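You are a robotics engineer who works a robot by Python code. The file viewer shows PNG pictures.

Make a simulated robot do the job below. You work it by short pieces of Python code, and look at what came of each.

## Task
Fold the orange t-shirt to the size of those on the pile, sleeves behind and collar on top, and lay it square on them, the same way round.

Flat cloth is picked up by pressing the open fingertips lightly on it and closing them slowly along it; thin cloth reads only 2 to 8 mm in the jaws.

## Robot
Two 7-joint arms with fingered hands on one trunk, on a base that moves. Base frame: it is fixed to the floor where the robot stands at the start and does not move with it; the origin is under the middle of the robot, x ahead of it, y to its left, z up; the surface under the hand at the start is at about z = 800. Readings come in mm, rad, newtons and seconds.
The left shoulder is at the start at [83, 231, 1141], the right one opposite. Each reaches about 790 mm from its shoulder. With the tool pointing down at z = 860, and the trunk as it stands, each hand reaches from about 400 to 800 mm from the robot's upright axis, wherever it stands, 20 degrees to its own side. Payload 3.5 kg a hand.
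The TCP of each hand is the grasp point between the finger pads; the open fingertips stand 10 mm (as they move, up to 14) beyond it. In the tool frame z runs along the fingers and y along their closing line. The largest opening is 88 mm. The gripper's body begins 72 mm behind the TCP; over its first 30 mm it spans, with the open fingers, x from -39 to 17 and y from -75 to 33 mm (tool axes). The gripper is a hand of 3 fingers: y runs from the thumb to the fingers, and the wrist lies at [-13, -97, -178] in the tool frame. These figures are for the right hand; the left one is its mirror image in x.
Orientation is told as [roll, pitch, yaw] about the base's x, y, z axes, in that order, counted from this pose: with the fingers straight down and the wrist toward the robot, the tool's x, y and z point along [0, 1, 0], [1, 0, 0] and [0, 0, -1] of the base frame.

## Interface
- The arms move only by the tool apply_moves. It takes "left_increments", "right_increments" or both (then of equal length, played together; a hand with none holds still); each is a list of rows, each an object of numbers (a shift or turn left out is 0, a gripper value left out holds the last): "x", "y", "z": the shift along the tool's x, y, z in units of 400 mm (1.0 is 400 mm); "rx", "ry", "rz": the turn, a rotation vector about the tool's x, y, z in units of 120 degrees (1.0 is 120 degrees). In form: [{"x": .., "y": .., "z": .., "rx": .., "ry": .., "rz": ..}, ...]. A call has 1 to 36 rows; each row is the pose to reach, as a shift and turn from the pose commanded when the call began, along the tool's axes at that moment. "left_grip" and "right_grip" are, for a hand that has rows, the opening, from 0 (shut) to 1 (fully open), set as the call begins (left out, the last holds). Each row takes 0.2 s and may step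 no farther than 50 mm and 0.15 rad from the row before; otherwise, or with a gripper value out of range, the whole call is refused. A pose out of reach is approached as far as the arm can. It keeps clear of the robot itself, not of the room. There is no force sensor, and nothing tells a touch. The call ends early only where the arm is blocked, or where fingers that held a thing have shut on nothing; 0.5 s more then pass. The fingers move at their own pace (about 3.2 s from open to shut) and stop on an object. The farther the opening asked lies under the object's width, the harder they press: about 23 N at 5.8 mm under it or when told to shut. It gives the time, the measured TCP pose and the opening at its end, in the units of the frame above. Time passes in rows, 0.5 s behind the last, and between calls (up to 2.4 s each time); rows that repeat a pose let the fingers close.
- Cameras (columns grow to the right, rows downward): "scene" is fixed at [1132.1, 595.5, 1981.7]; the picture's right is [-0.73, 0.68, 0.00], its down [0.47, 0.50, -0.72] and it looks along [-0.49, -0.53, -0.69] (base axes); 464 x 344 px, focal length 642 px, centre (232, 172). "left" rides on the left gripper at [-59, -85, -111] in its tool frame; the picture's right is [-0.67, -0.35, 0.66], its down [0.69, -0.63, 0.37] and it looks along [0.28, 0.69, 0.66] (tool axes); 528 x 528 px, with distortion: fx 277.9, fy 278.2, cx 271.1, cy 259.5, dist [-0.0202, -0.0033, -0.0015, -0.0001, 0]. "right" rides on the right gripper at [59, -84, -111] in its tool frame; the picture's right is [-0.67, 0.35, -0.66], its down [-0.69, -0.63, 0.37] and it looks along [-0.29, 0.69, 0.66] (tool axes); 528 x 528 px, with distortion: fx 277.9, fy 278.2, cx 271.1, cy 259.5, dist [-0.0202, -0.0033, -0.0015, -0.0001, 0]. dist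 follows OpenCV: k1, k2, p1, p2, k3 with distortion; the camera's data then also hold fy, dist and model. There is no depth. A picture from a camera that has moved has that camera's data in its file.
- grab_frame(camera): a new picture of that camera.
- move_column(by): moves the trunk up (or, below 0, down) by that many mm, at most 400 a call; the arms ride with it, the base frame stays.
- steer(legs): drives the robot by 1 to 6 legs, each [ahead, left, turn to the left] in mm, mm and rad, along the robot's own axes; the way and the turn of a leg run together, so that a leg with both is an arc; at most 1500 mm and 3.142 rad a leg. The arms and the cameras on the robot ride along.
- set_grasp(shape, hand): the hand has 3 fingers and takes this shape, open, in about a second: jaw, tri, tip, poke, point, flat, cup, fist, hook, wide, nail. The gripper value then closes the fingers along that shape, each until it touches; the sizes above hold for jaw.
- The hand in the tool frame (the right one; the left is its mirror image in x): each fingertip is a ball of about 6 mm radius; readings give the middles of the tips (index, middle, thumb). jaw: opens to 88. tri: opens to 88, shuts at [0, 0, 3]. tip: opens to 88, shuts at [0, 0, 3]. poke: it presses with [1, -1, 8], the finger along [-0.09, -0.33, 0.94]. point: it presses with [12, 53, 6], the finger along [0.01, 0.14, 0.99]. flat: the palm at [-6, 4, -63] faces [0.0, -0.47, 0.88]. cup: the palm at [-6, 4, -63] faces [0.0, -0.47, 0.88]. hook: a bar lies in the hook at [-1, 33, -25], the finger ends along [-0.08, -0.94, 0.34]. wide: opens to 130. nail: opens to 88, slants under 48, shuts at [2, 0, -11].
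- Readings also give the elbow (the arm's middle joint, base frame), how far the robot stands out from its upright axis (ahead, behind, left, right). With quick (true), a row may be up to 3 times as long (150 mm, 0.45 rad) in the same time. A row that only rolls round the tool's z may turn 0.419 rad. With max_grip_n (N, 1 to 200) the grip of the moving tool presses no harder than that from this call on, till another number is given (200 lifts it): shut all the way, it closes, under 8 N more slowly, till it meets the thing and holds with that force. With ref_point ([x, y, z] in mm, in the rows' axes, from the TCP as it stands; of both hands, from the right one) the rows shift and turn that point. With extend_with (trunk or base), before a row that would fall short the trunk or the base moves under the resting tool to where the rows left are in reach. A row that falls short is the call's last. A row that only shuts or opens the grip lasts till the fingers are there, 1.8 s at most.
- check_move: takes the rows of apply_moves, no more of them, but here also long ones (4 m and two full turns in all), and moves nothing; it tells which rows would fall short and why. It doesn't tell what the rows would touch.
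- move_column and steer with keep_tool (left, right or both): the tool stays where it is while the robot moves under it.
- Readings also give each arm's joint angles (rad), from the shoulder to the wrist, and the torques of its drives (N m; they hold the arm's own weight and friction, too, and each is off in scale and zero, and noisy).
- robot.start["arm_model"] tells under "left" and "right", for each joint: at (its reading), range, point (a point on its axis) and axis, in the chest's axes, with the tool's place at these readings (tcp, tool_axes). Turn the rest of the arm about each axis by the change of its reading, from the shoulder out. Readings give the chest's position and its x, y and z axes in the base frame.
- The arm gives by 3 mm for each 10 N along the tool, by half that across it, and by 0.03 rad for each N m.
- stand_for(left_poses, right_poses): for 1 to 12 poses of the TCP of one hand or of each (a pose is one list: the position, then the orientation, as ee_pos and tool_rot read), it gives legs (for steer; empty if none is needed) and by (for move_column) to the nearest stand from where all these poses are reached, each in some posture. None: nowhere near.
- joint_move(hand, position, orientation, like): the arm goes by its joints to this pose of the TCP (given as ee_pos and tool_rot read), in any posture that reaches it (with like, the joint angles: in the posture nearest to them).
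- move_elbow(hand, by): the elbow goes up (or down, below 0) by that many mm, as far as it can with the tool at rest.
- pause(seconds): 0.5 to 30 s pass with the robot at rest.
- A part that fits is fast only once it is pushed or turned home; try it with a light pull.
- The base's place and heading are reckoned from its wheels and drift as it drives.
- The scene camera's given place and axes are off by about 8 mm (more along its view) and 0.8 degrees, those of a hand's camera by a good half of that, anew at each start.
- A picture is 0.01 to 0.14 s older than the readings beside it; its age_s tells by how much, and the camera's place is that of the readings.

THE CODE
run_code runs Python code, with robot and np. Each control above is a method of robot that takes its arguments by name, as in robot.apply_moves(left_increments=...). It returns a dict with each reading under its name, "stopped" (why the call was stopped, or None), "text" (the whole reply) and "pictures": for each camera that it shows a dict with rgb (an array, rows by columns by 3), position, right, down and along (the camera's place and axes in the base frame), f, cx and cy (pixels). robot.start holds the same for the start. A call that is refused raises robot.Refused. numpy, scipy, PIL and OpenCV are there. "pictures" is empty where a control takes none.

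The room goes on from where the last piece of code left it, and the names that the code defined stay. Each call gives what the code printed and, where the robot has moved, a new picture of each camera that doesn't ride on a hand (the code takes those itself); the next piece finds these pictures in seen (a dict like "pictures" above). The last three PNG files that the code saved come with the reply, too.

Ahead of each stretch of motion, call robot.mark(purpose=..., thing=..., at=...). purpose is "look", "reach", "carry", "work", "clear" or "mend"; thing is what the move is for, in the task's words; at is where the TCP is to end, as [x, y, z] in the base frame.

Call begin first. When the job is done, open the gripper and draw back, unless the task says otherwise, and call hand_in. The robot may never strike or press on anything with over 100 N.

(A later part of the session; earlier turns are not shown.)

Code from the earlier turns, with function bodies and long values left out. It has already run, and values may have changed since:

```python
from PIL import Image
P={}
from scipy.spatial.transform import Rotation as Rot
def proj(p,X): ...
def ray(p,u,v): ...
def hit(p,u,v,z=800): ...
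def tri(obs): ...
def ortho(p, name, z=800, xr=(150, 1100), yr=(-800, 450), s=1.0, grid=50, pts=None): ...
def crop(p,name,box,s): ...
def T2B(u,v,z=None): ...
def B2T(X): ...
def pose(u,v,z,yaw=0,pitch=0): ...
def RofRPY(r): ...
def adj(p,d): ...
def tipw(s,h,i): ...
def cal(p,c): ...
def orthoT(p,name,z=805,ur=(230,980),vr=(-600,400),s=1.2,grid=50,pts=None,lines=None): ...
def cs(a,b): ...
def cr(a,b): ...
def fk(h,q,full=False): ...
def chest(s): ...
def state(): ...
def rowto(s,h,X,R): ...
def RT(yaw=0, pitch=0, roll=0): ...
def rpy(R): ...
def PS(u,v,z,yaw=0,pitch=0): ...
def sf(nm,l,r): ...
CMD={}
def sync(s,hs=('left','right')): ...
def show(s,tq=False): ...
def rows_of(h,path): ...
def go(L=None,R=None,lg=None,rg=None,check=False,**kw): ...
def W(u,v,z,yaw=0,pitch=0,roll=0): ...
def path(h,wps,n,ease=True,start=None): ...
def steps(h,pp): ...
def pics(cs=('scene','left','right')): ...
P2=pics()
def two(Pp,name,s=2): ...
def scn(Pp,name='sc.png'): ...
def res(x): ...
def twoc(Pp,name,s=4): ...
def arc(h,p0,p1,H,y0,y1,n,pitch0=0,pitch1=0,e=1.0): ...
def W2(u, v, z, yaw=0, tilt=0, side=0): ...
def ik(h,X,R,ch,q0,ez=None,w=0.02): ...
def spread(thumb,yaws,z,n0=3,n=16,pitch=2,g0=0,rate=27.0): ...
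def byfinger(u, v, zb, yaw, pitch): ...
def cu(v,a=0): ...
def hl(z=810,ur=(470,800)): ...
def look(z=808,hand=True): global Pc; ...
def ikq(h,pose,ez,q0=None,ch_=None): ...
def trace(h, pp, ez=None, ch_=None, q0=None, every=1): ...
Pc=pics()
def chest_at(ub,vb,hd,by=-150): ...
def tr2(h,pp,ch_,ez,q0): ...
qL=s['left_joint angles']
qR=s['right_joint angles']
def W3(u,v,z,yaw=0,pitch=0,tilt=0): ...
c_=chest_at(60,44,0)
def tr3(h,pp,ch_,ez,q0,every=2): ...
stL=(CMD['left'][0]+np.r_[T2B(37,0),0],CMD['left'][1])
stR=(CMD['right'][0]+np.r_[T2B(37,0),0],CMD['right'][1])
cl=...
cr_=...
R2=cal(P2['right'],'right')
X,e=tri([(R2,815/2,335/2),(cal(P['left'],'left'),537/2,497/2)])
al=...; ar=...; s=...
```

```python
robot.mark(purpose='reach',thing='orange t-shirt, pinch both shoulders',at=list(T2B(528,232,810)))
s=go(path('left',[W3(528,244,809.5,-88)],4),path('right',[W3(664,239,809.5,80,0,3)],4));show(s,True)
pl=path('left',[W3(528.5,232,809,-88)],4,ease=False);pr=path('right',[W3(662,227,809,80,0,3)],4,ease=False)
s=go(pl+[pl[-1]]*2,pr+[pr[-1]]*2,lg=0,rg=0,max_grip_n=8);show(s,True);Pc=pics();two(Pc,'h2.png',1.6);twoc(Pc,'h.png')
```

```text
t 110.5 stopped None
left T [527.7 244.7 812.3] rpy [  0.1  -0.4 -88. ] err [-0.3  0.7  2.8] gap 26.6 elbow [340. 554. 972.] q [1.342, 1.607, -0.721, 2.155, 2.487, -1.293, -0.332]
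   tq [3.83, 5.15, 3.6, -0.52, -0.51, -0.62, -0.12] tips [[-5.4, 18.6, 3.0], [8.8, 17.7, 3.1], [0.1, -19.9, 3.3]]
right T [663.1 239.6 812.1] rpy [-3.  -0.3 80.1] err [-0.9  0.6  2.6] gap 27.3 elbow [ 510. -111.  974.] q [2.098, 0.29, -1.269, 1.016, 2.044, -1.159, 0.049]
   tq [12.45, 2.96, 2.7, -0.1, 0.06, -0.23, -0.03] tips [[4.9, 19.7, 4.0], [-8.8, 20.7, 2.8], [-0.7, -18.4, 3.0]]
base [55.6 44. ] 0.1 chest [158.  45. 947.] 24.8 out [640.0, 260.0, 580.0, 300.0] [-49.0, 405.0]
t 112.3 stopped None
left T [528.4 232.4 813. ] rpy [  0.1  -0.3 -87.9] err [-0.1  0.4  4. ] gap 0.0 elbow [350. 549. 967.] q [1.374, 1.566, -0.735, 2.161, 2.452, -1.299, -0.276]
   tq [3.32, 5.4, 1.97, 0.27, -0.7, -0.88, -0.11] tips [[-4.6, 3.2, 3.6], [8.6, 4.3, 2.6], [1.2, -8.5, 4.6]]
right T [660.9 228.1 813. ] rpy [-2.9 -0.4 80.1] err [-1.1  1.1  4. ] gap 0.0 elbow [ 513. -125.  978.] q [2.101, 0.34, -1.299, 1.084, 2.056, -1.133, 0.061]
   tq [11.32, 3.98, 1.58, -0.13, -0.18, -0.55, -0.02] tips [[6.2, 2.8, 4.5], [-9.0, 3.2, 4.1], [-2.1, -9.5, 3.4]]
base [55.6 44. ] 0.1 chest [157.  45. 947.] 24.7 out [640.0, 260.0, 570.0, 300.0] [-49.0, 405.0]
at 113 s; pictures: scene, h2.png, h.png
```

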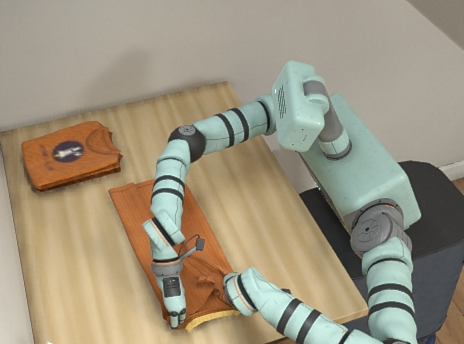

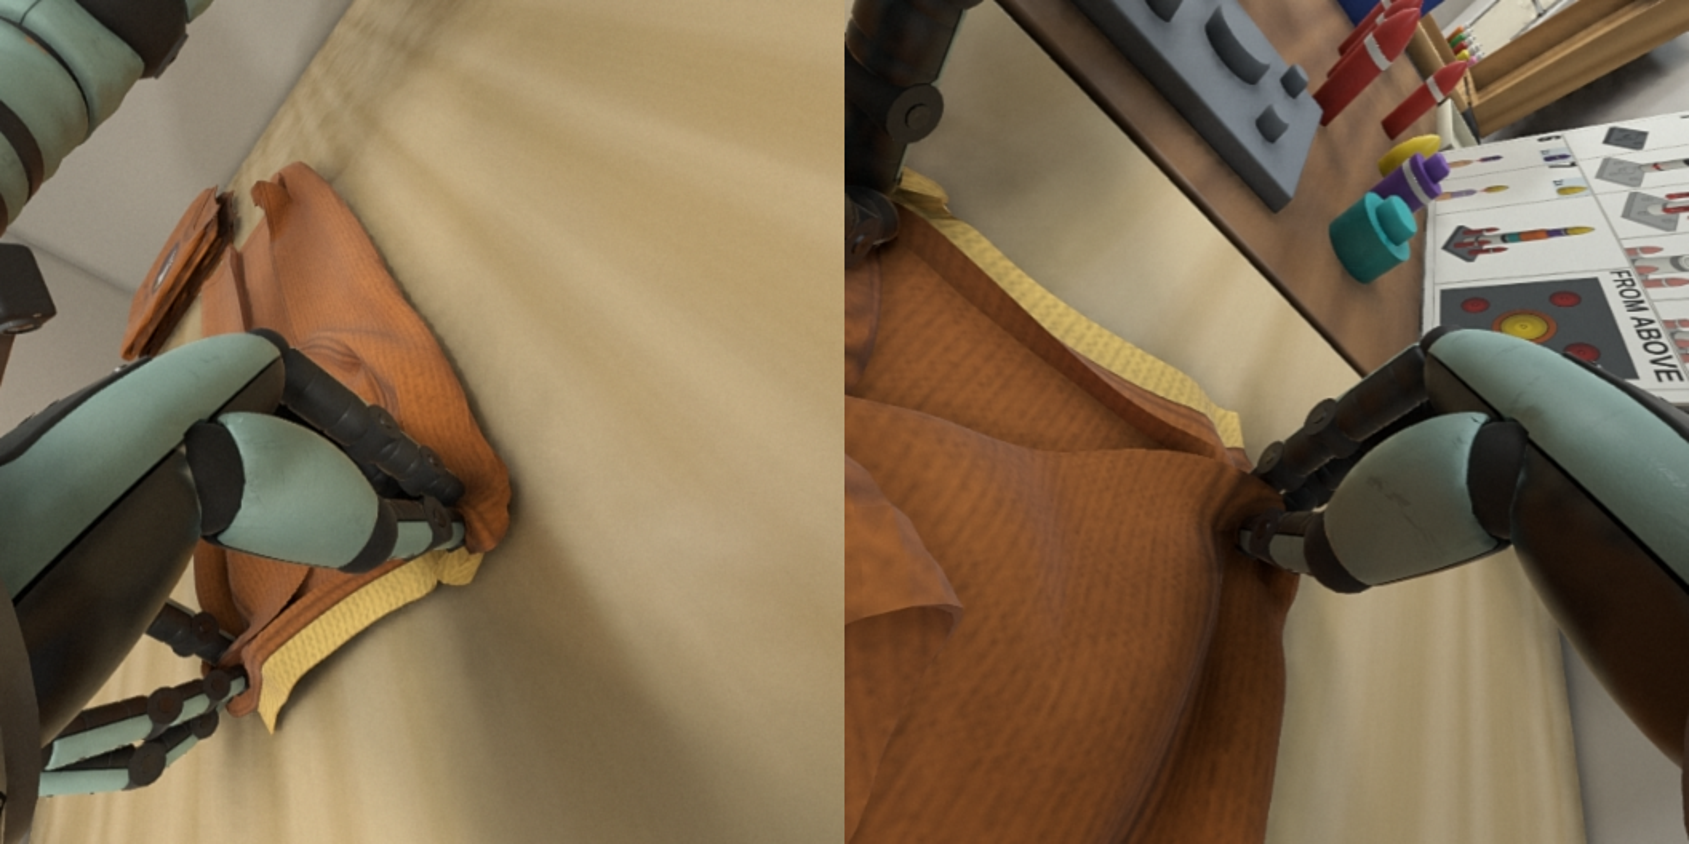

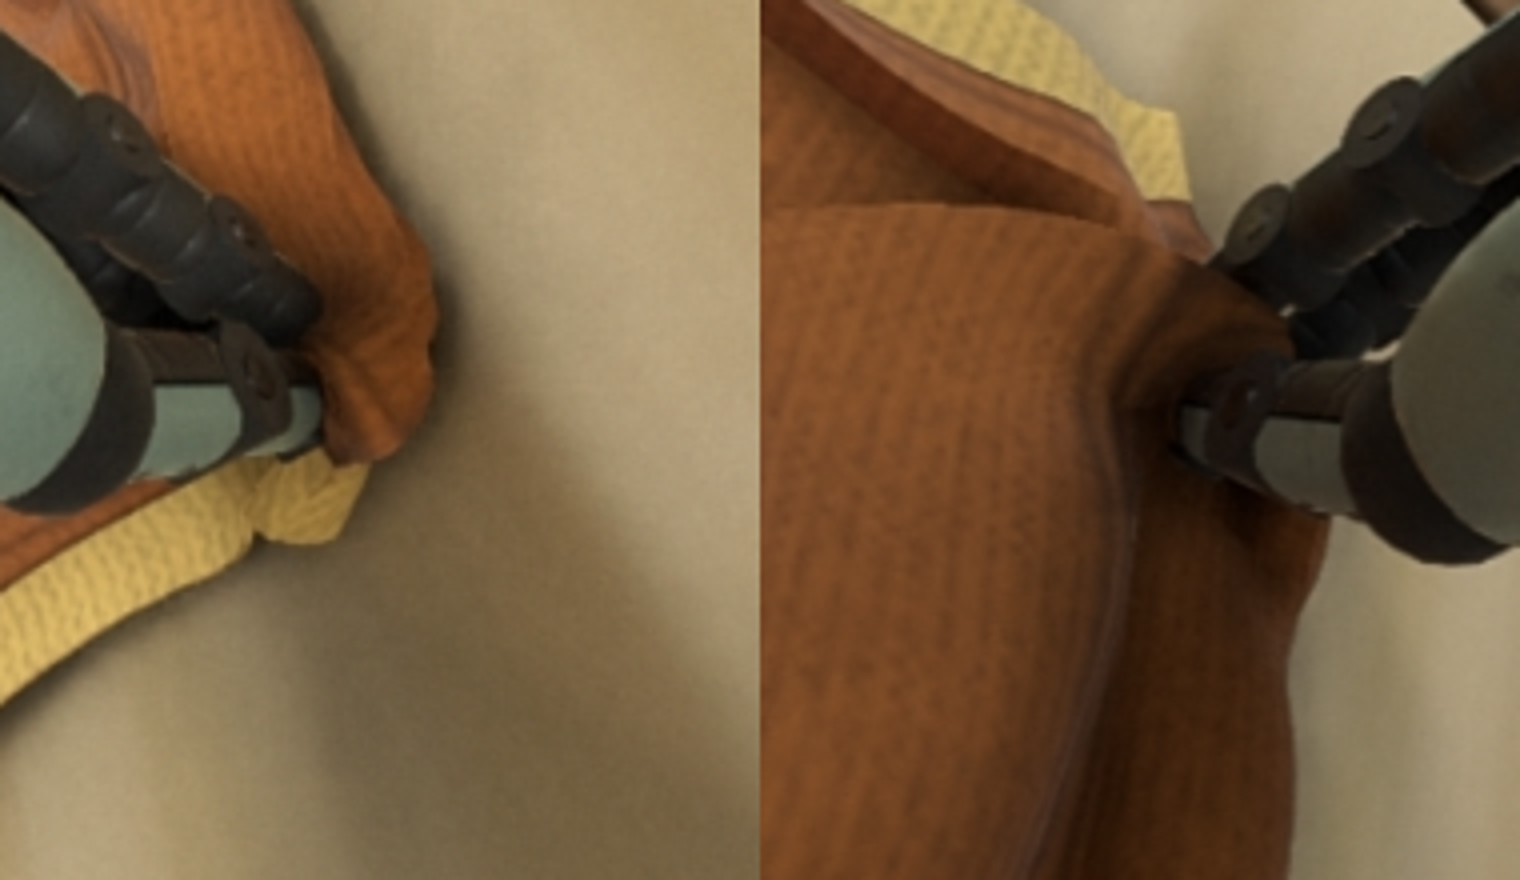

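```python
robot.mark(purpose='work',thing='orange t-shirt, fold the collar half over onto the hem',at=list(T2B(545,-163,845)))
cl=path('left',[W3(529,226,845,-88,-1),W3(529,208,890,-88,-3),W3(532,155,950,-88,-8),W3(535,70,982,-88,-14)],13)
cr_=path('right',[W3(662,222,845,80,0,4),W3(663,206,890,81,0,5),W3(666,155,950,82,0,7),W3(669,73,982,83,0,9)],13)
print(steps('left',cl),steps('right',cr_));ch=chest(s);trace('left',cl,every=3);trace('right',cr_,every=3)
s=go(cl,cr_);show(s);Pc=pics();two(Pc,'h2.png',1.6);scn(Pc)
```

```text
(np.float64(25.6), 0.027) (np.float64(25.2), 0.012)
left max err 0 least margin 0.08 joint 5 row 12 elbow v 314.0 548.0 z 967.0 end q [ 1.93  0.6  -0.46  1.71  2.78 -2.63  1.12]
right max err 0 least margin 0.74 joint 5 row 12 elbow v -212.0 -126.0 z 978.0 end q [ 1.97  0.59 -0.58  1.33  2.12 -1.94  0.28]
t 116.3 stopped None
left T [535.7  70.6 981.3] rpy [  0.   13.8 -88.1] err [ 0.7  0.6 -0.7] gap 0.0 elbow [ 478.  379. 1068.] q [2.251, 0.948, -1.026, 1.74, 2.644, -1.854, 0.487]
right T [669.1  73.7 981.6] rpy [-9.  -1.  83.2] err [ 0.1  0.7 -0.4] gap 0.0 elbow [ 494. -252. 1056.] q [2.238, 0.808, -1.127, 1.351, 2.347, -1.48, 0.045]
base [55.6 44. ] 0.1 chest [160.  45. 947.] 24.9 out [630.0, 260.0, 400.0, 370.0] [-49.0, 405.0]
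at 117 s; pictures: scene, h2.png, sc.png
```

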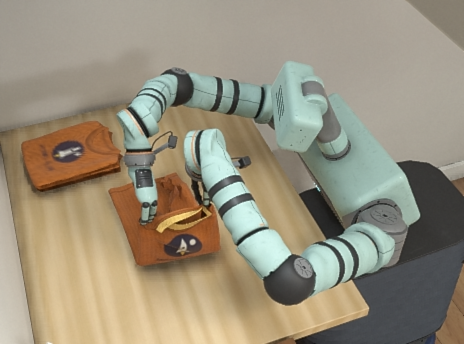

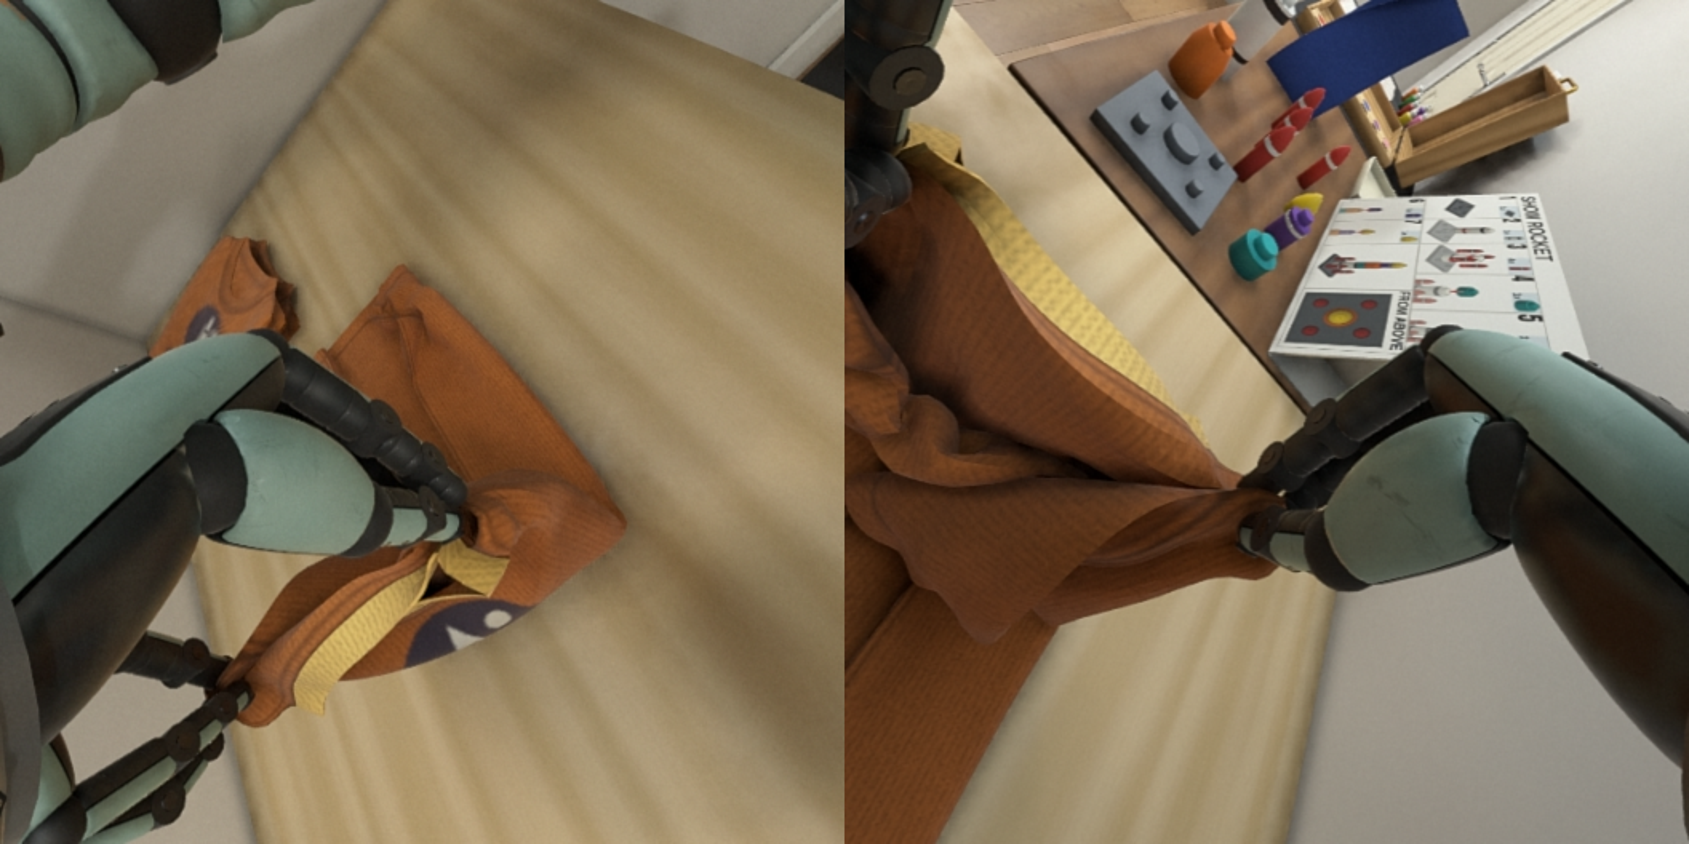

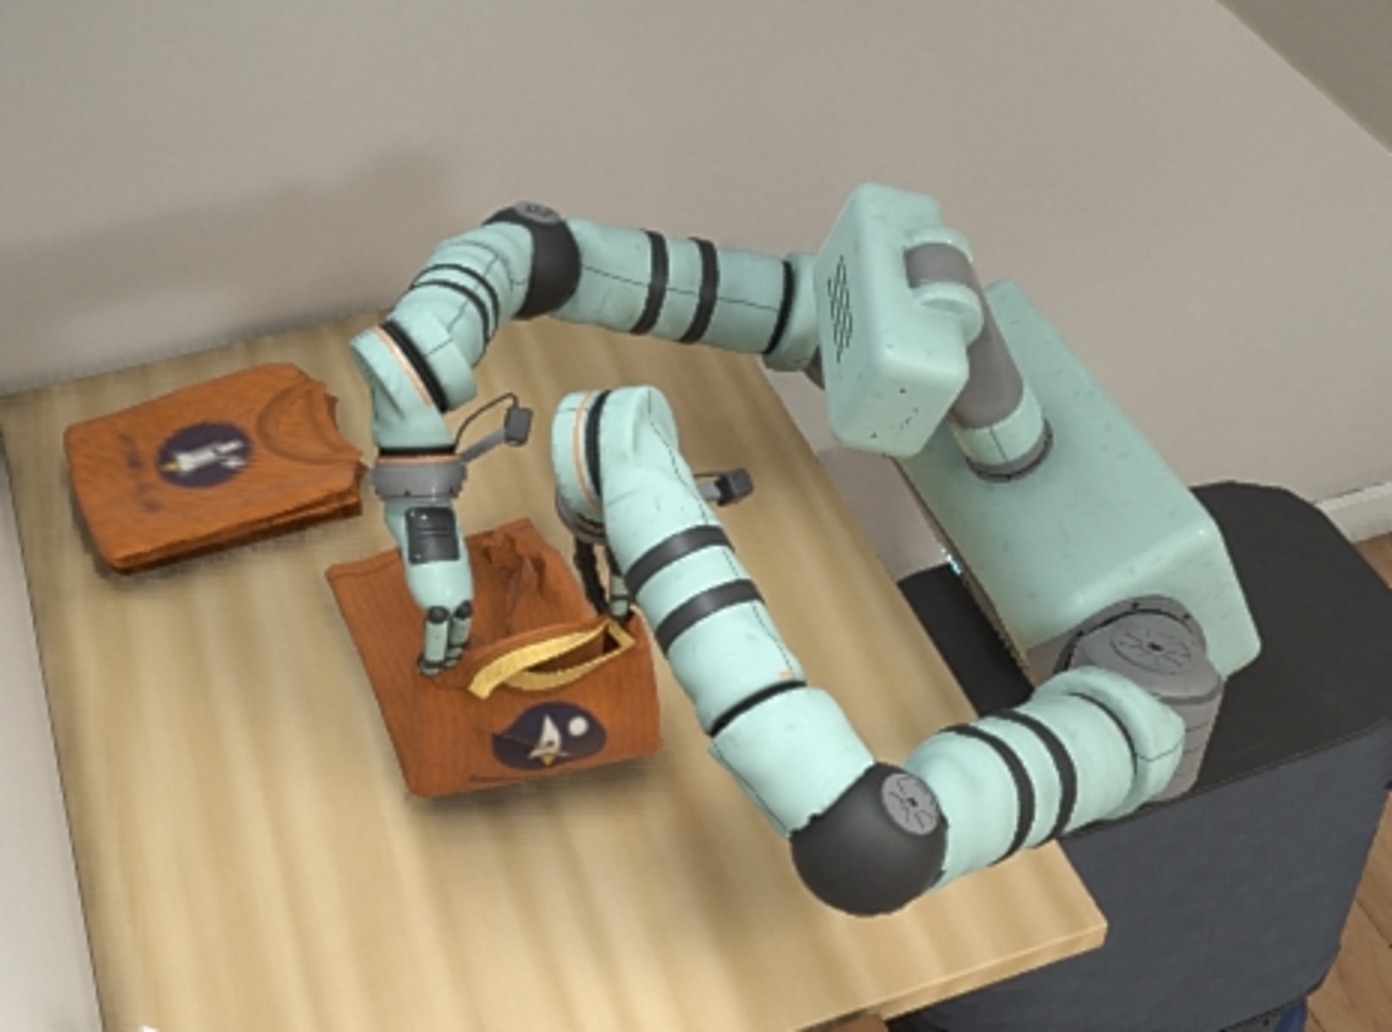

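```python
cl=path('left',[W3(538,-20,968,-88,-18),W3(541,-90,925,-88,-22),W3(543,-132,875,-88,-25)],12)
cr_=path('right',[W3(674,-14,968,83,0,11),W3(677,-82,925,83,0,13),W3(680,-123,875,83,0,15)],12)
print(steps('left',cl),steps('right',cr_));trace('left',cl,ez=1050,every=3);trace('right',cr_,ez=1020,every=3)
o=go(cl,cr_,check=True)
if 'every row' in o['text']:
    s=go(cl,cr_);show(s);look(z=815);scn(Pc)
```

```text
(np.float64(25.5), 0.021) (np.float64(25.0), 0.011)
left max err 0 least margin 0.25 joint 5 row 0 elbow v 157.0 358.0 z 1050.0 end q [ 2.39  0.2  -1.36  1.07  2.46 -1.71  0.38]
right max err 0 least margin 0.47 joint 5 row 9 elbow v -405.0 -250.0 z 1020.0 end q [ 1.99  1.38 -1.31  1.71  2.39 -1.14 -0.51]
check: every row is in reach
t 120.8 stopped None
left T [ 543.7 -131.5  875.2] rpy [ -0.1  24.8 -88.2] err [0.7 0.5 0.2] gap 0.0 elbow [ 486.  160. 1035.] q [2.33, 0.208, -1.237, 1.115, 2.389, -1.806, 0.468]
right T [ 680.4 -122.6  873.7] rpy [-14.7  -1.6  83.3] err [ 0.4  0.4 -1.3] gap 0.0 elbow [ 423. -407.  987.] q [1.799, 1.332, -1.012, 1.724, 2.304, -1.288, -0.368]
base [55.6 44. ] 0.1 chest [160.  43. 946.] 25.0 out [640.0, 260.0, 300.0, 520.0] [-49.0, 405.0]
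at 122 s; pictures: scene, o1.png, h2.png, sc.png
```

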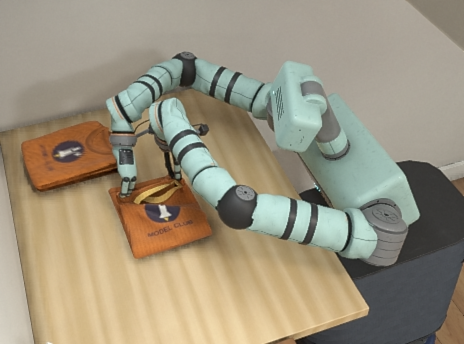

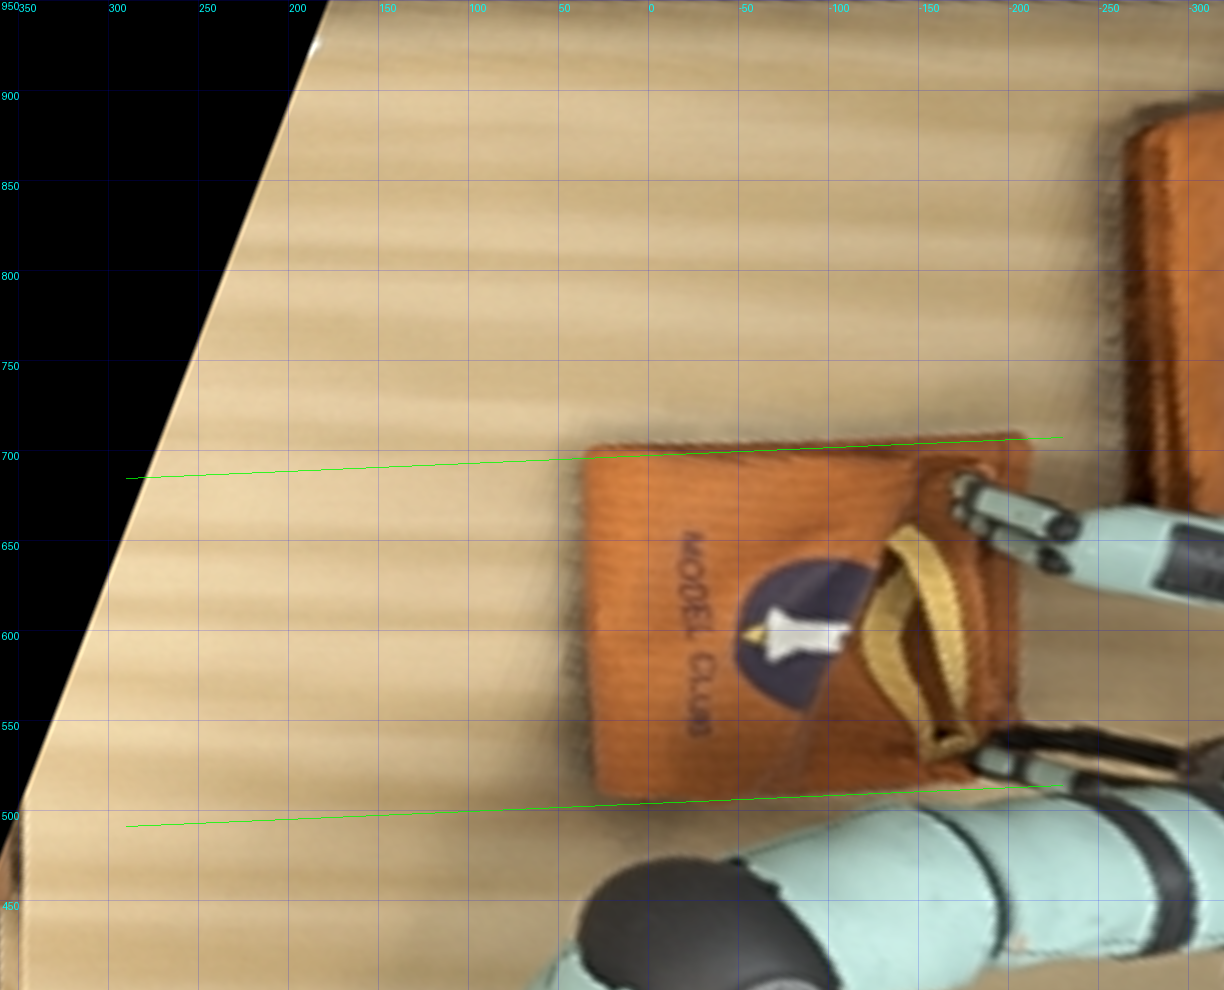

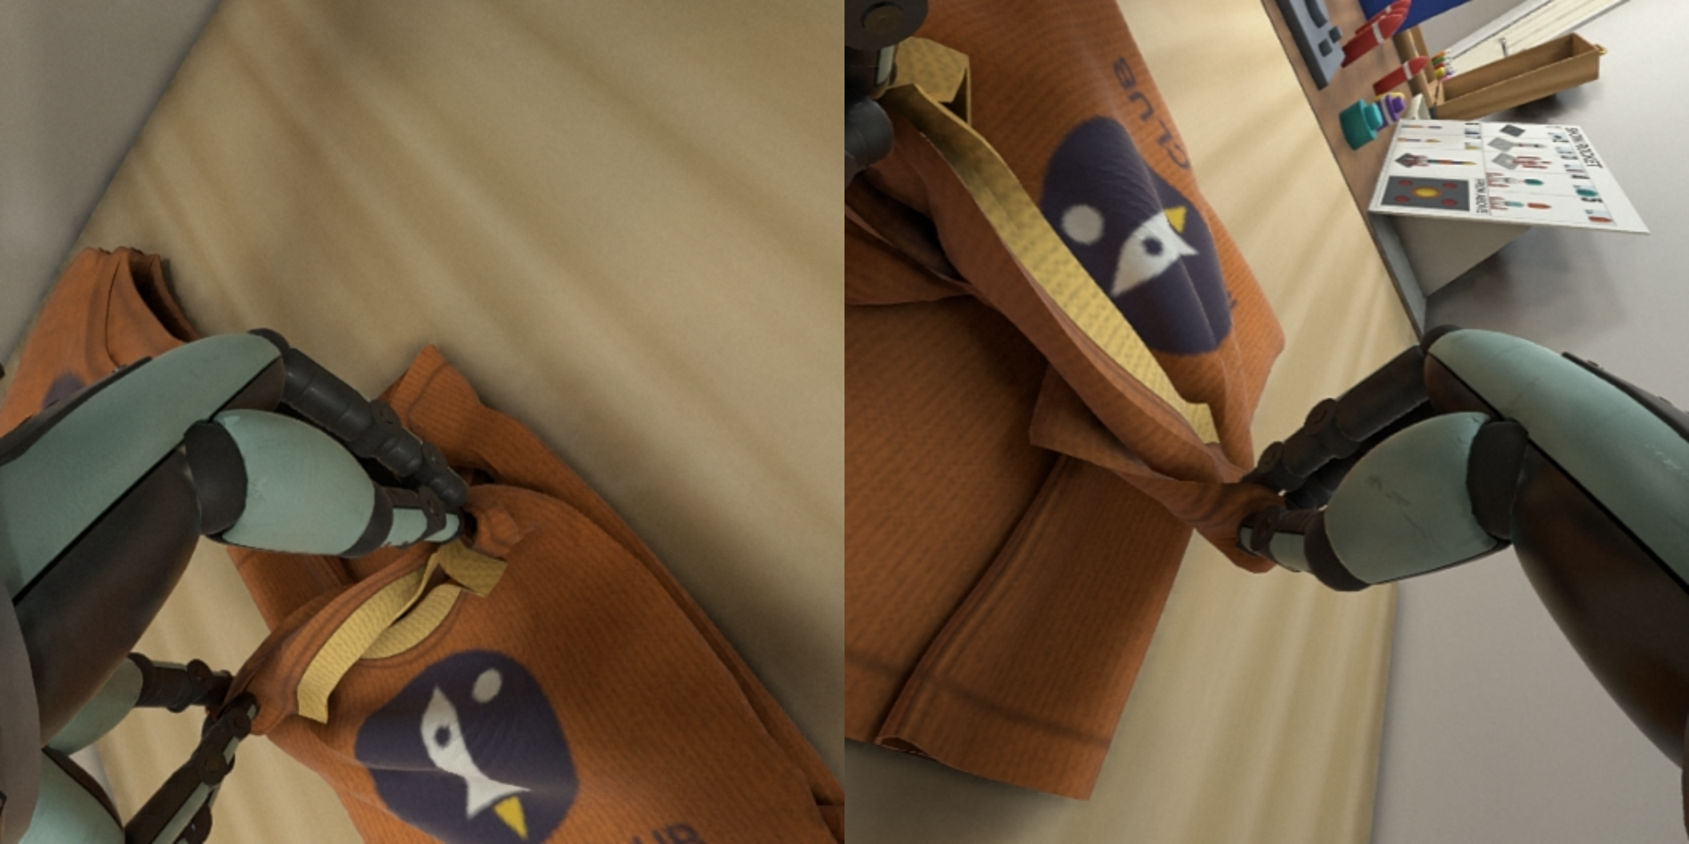

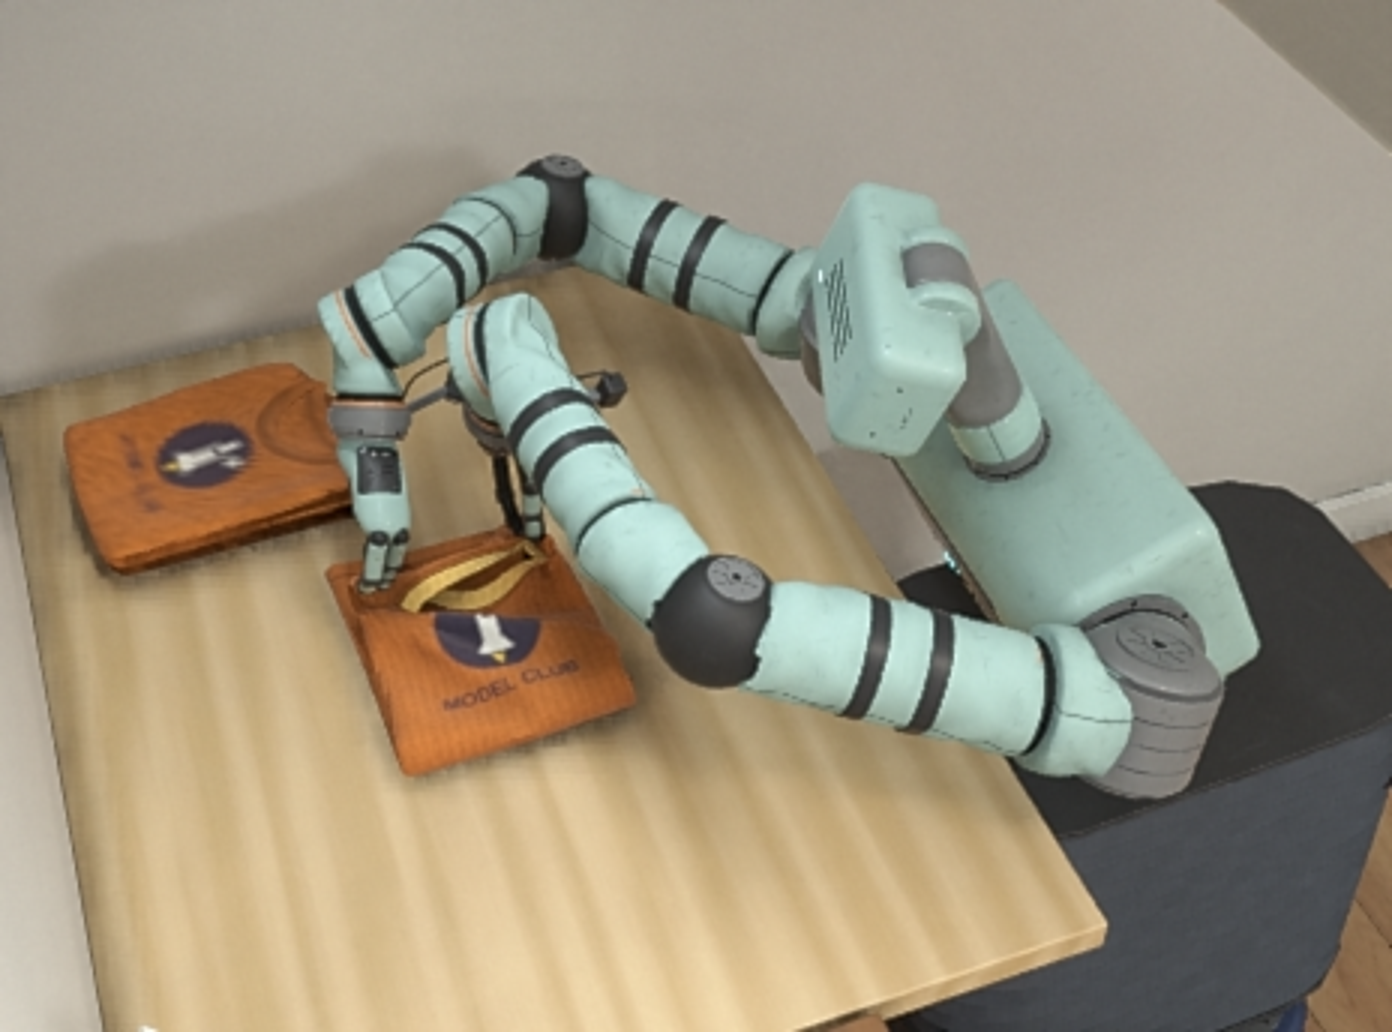

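```python
cl=path('left',[W3(544,-155,858,-88,-26),W3(545,-170,840,-88,-26)],6)
cr_=path('right',[W3(681,-146,856,83,0,15),W3(682,-161,836,83,0,15)],6)
trace('left',cl,every=3);trace('right',cr_,every=3)
o=go(cl,cr_,check=True)
if 'every row' in o['text']:
    s=go(cl,cr_);show(s);look(z=815);crop(Pc['scene'],'c1.png',(90,150,230,275),8)
```

```text
left max err 0 least margin 0.34 joint 5 row 5 elbow v 108.0 149.0 z 1035.0 end q [ 2.42  0.02 -1.48  0.83  2.52 -1.64  0.25]
right max err 0 least margin 0.5 joint 5 row 5 elbow v -424.0 -409.0 z 987.0 end q [ 1.75  1.42 -1.13  1.71  2.36 -1.15 -0.6 ]
check: left hand would fall short: row 2, 3, 4, 5, 6 (row 2: the arm would meet the robot's body; short by 10.0 mm and 0.0 rad; no clear posture reaches the last pose from here; it does with the base 0.0 mm ahead and -100.0 to the left; it does with the tool turned by [-0.227, -0.087, -0.087] rad about the base axes; with extend_with the robot looks for a place from which the rows are in reach)
at 122 s; pictures: scene
```

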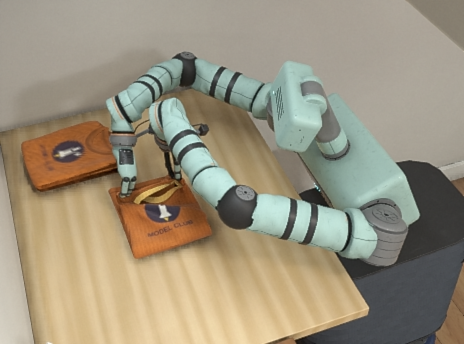

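```python
cl=path('left',[W3(544,-155,858,-88,-16),W3(545,-170,840,-88,-9)],6)
trace('left',cl,every=3)
o=go(cl,cr_,check=True)
if 'every row' in o['text']:
    s=go(cl,cr_);show(s);look(z=815);crop(Pc['scene'],'c1.png',(90,150,230,275),8)
```

```text
left max err 0 least margin 0.48 joint 5 row 0 elbow v 158.0 179.0 z 1035.0 end q [ 2.32  0.27 -1.43  1.23  2.27 -1.22  0.23]
check: every row is in reach
t 124.0 stopped None
left T [ 545.7 -169.2  839.8] rpy [ -0.1   8.8 -88.2] err [ 0.7  0.8 -0.2] gap 0.0 elbow [503. 181. 992.] q [2.166, 0.243, -1.18, 1.267, 2.087, -1.443, 0.377]
right T [ 682.4 -160.5  835.2] rpy [-14.7  -1.7  83.3] err [ 0.4  0.5 -0.8] gap 0.0 elbow [ 404. -426.  971.] q [1.66, 1.396, -0.983, 1.726, 2.313, -1.23, -0.52]
base [55.6 44. ] 0.1 chest [160.  43. 946.] 25.0 out [640.0, 260.0, 300.0, 540.0] [-49.0, 405.0]
at 124 s; pictures: scene, o1.png, h2.png, c1.png
```

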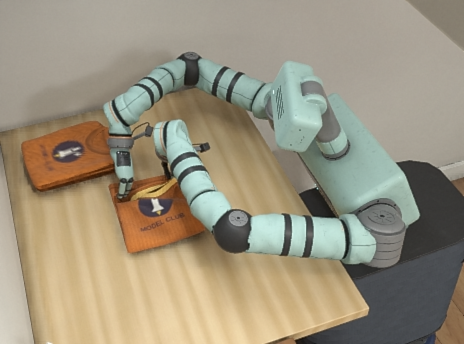

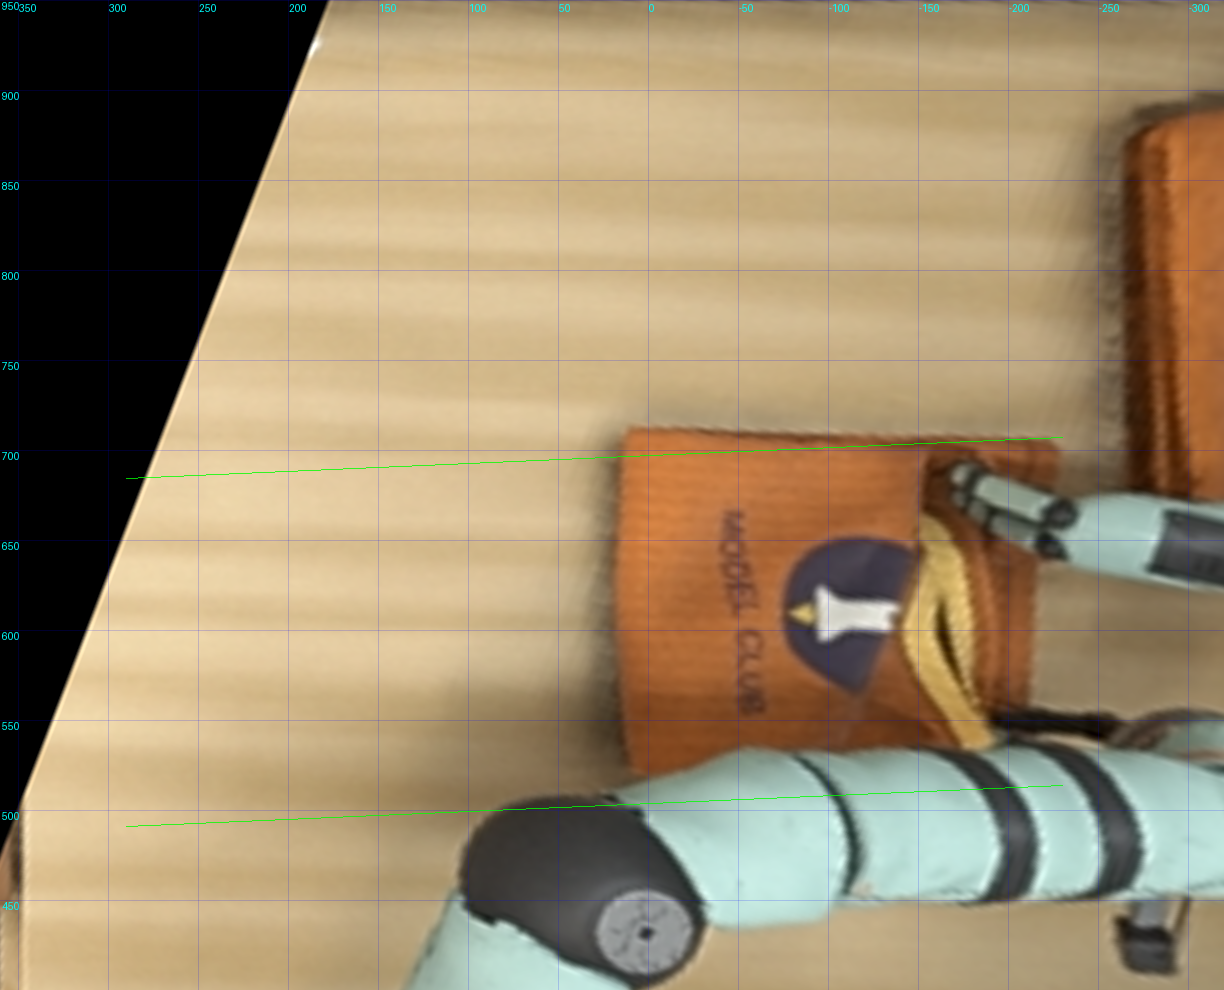

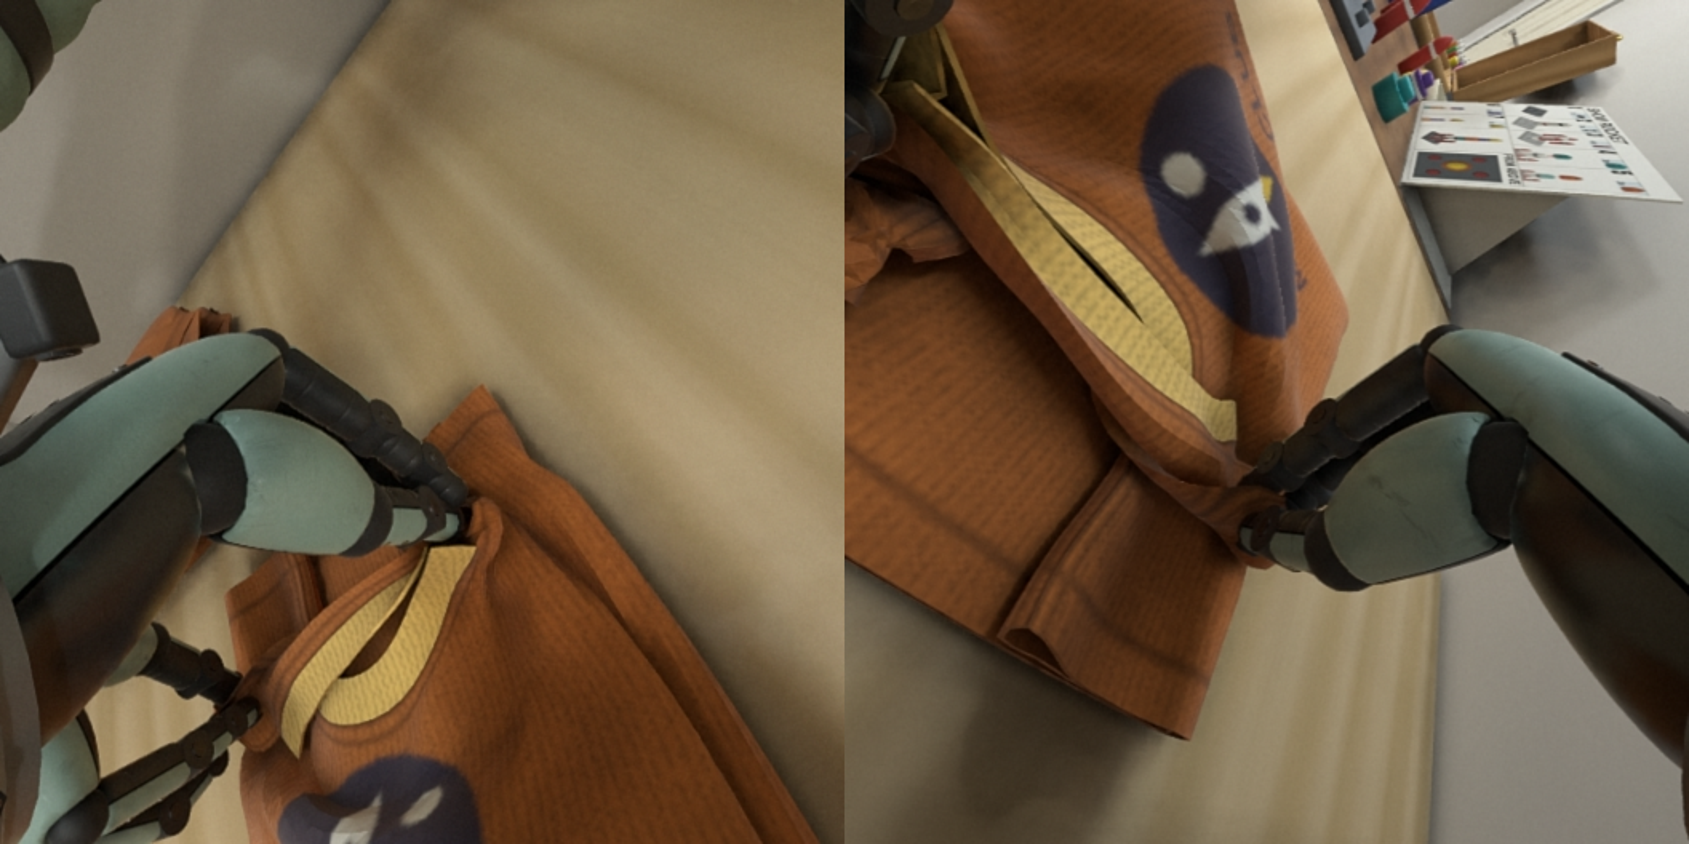

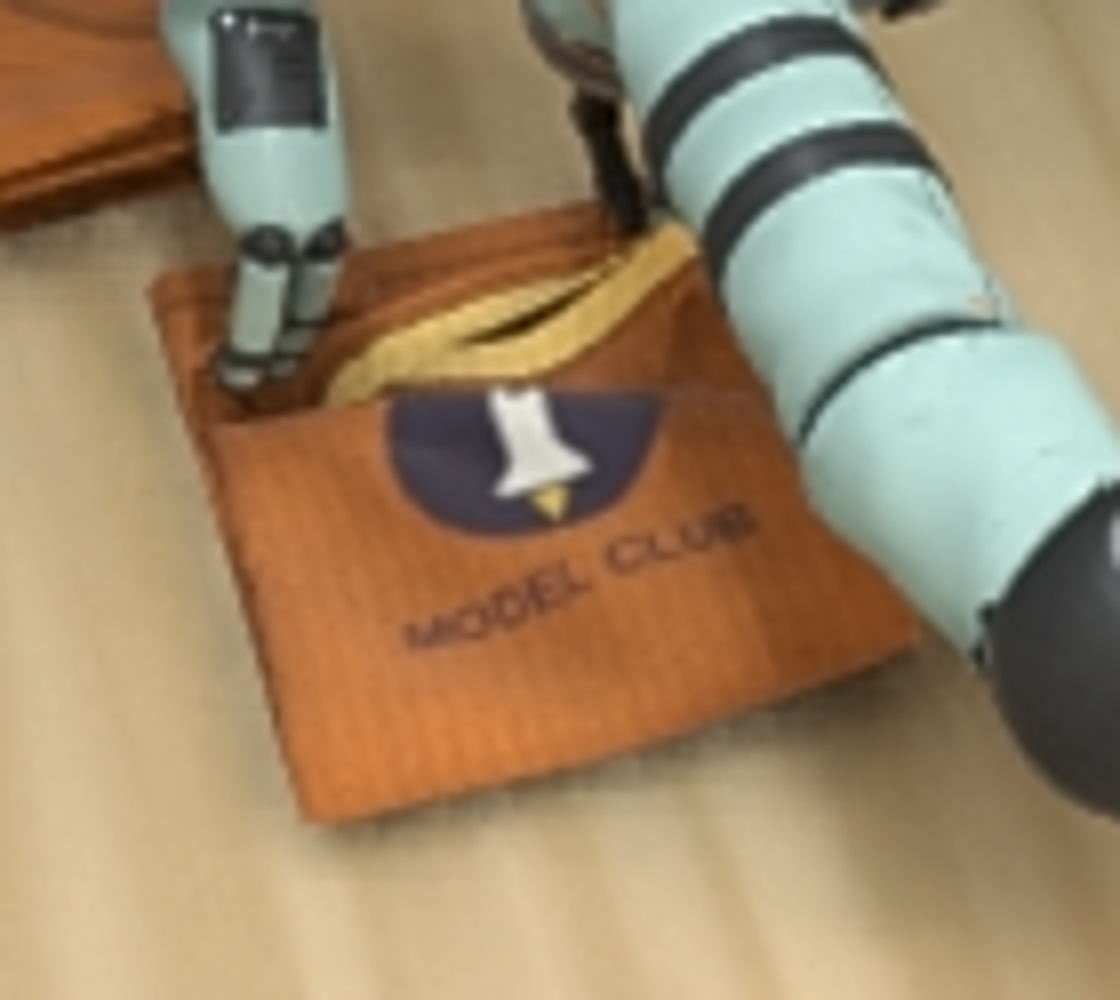

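```python
Pc=pics();S=cal(Pc['scene'],'scene');Rr=cal(Pc['right'],'right');Ll=cal(Pc['left'],'left')
def T3(*o):
    X,e=tri(o);return B2T(X).round(),e
print('flame',T3((S,90+551/8-.44,150+502/8-.44),(Rr,(1268-845)/1.6,186/1.6)))
print('moon',T3((Ll,425/1.6,805/1.6),(Rr,(1183-845)/1.6,173/1.6)))
print('far collar tip',T3((Ll,298/1.6,757/1.6),(Rr,(1235-845)/1.6,402/1.6)))
print('hem flap corner',T3((Ll,228/1.6,592/1.6),(Rr,(1190-845)/1.6,740/1.6)))
crop(Pc['left'],'l.png',(100,220,420,528),4);crop(Pc['right'],'r.png',(0,0,340,470),3)
```

```text
flame (array([615., -59., 845.]), [0.5, 0.5])
moon (array([594., -98., 841.]), [0.8, 0.8])
far collar tip (array([ 661., -131.,  826.]), [0.7, 0.7])
hem flap corner (array([ 707., -226.,  815.]), [0.9, 0.9])
at 124 s; pictures: l.png, r.png
```

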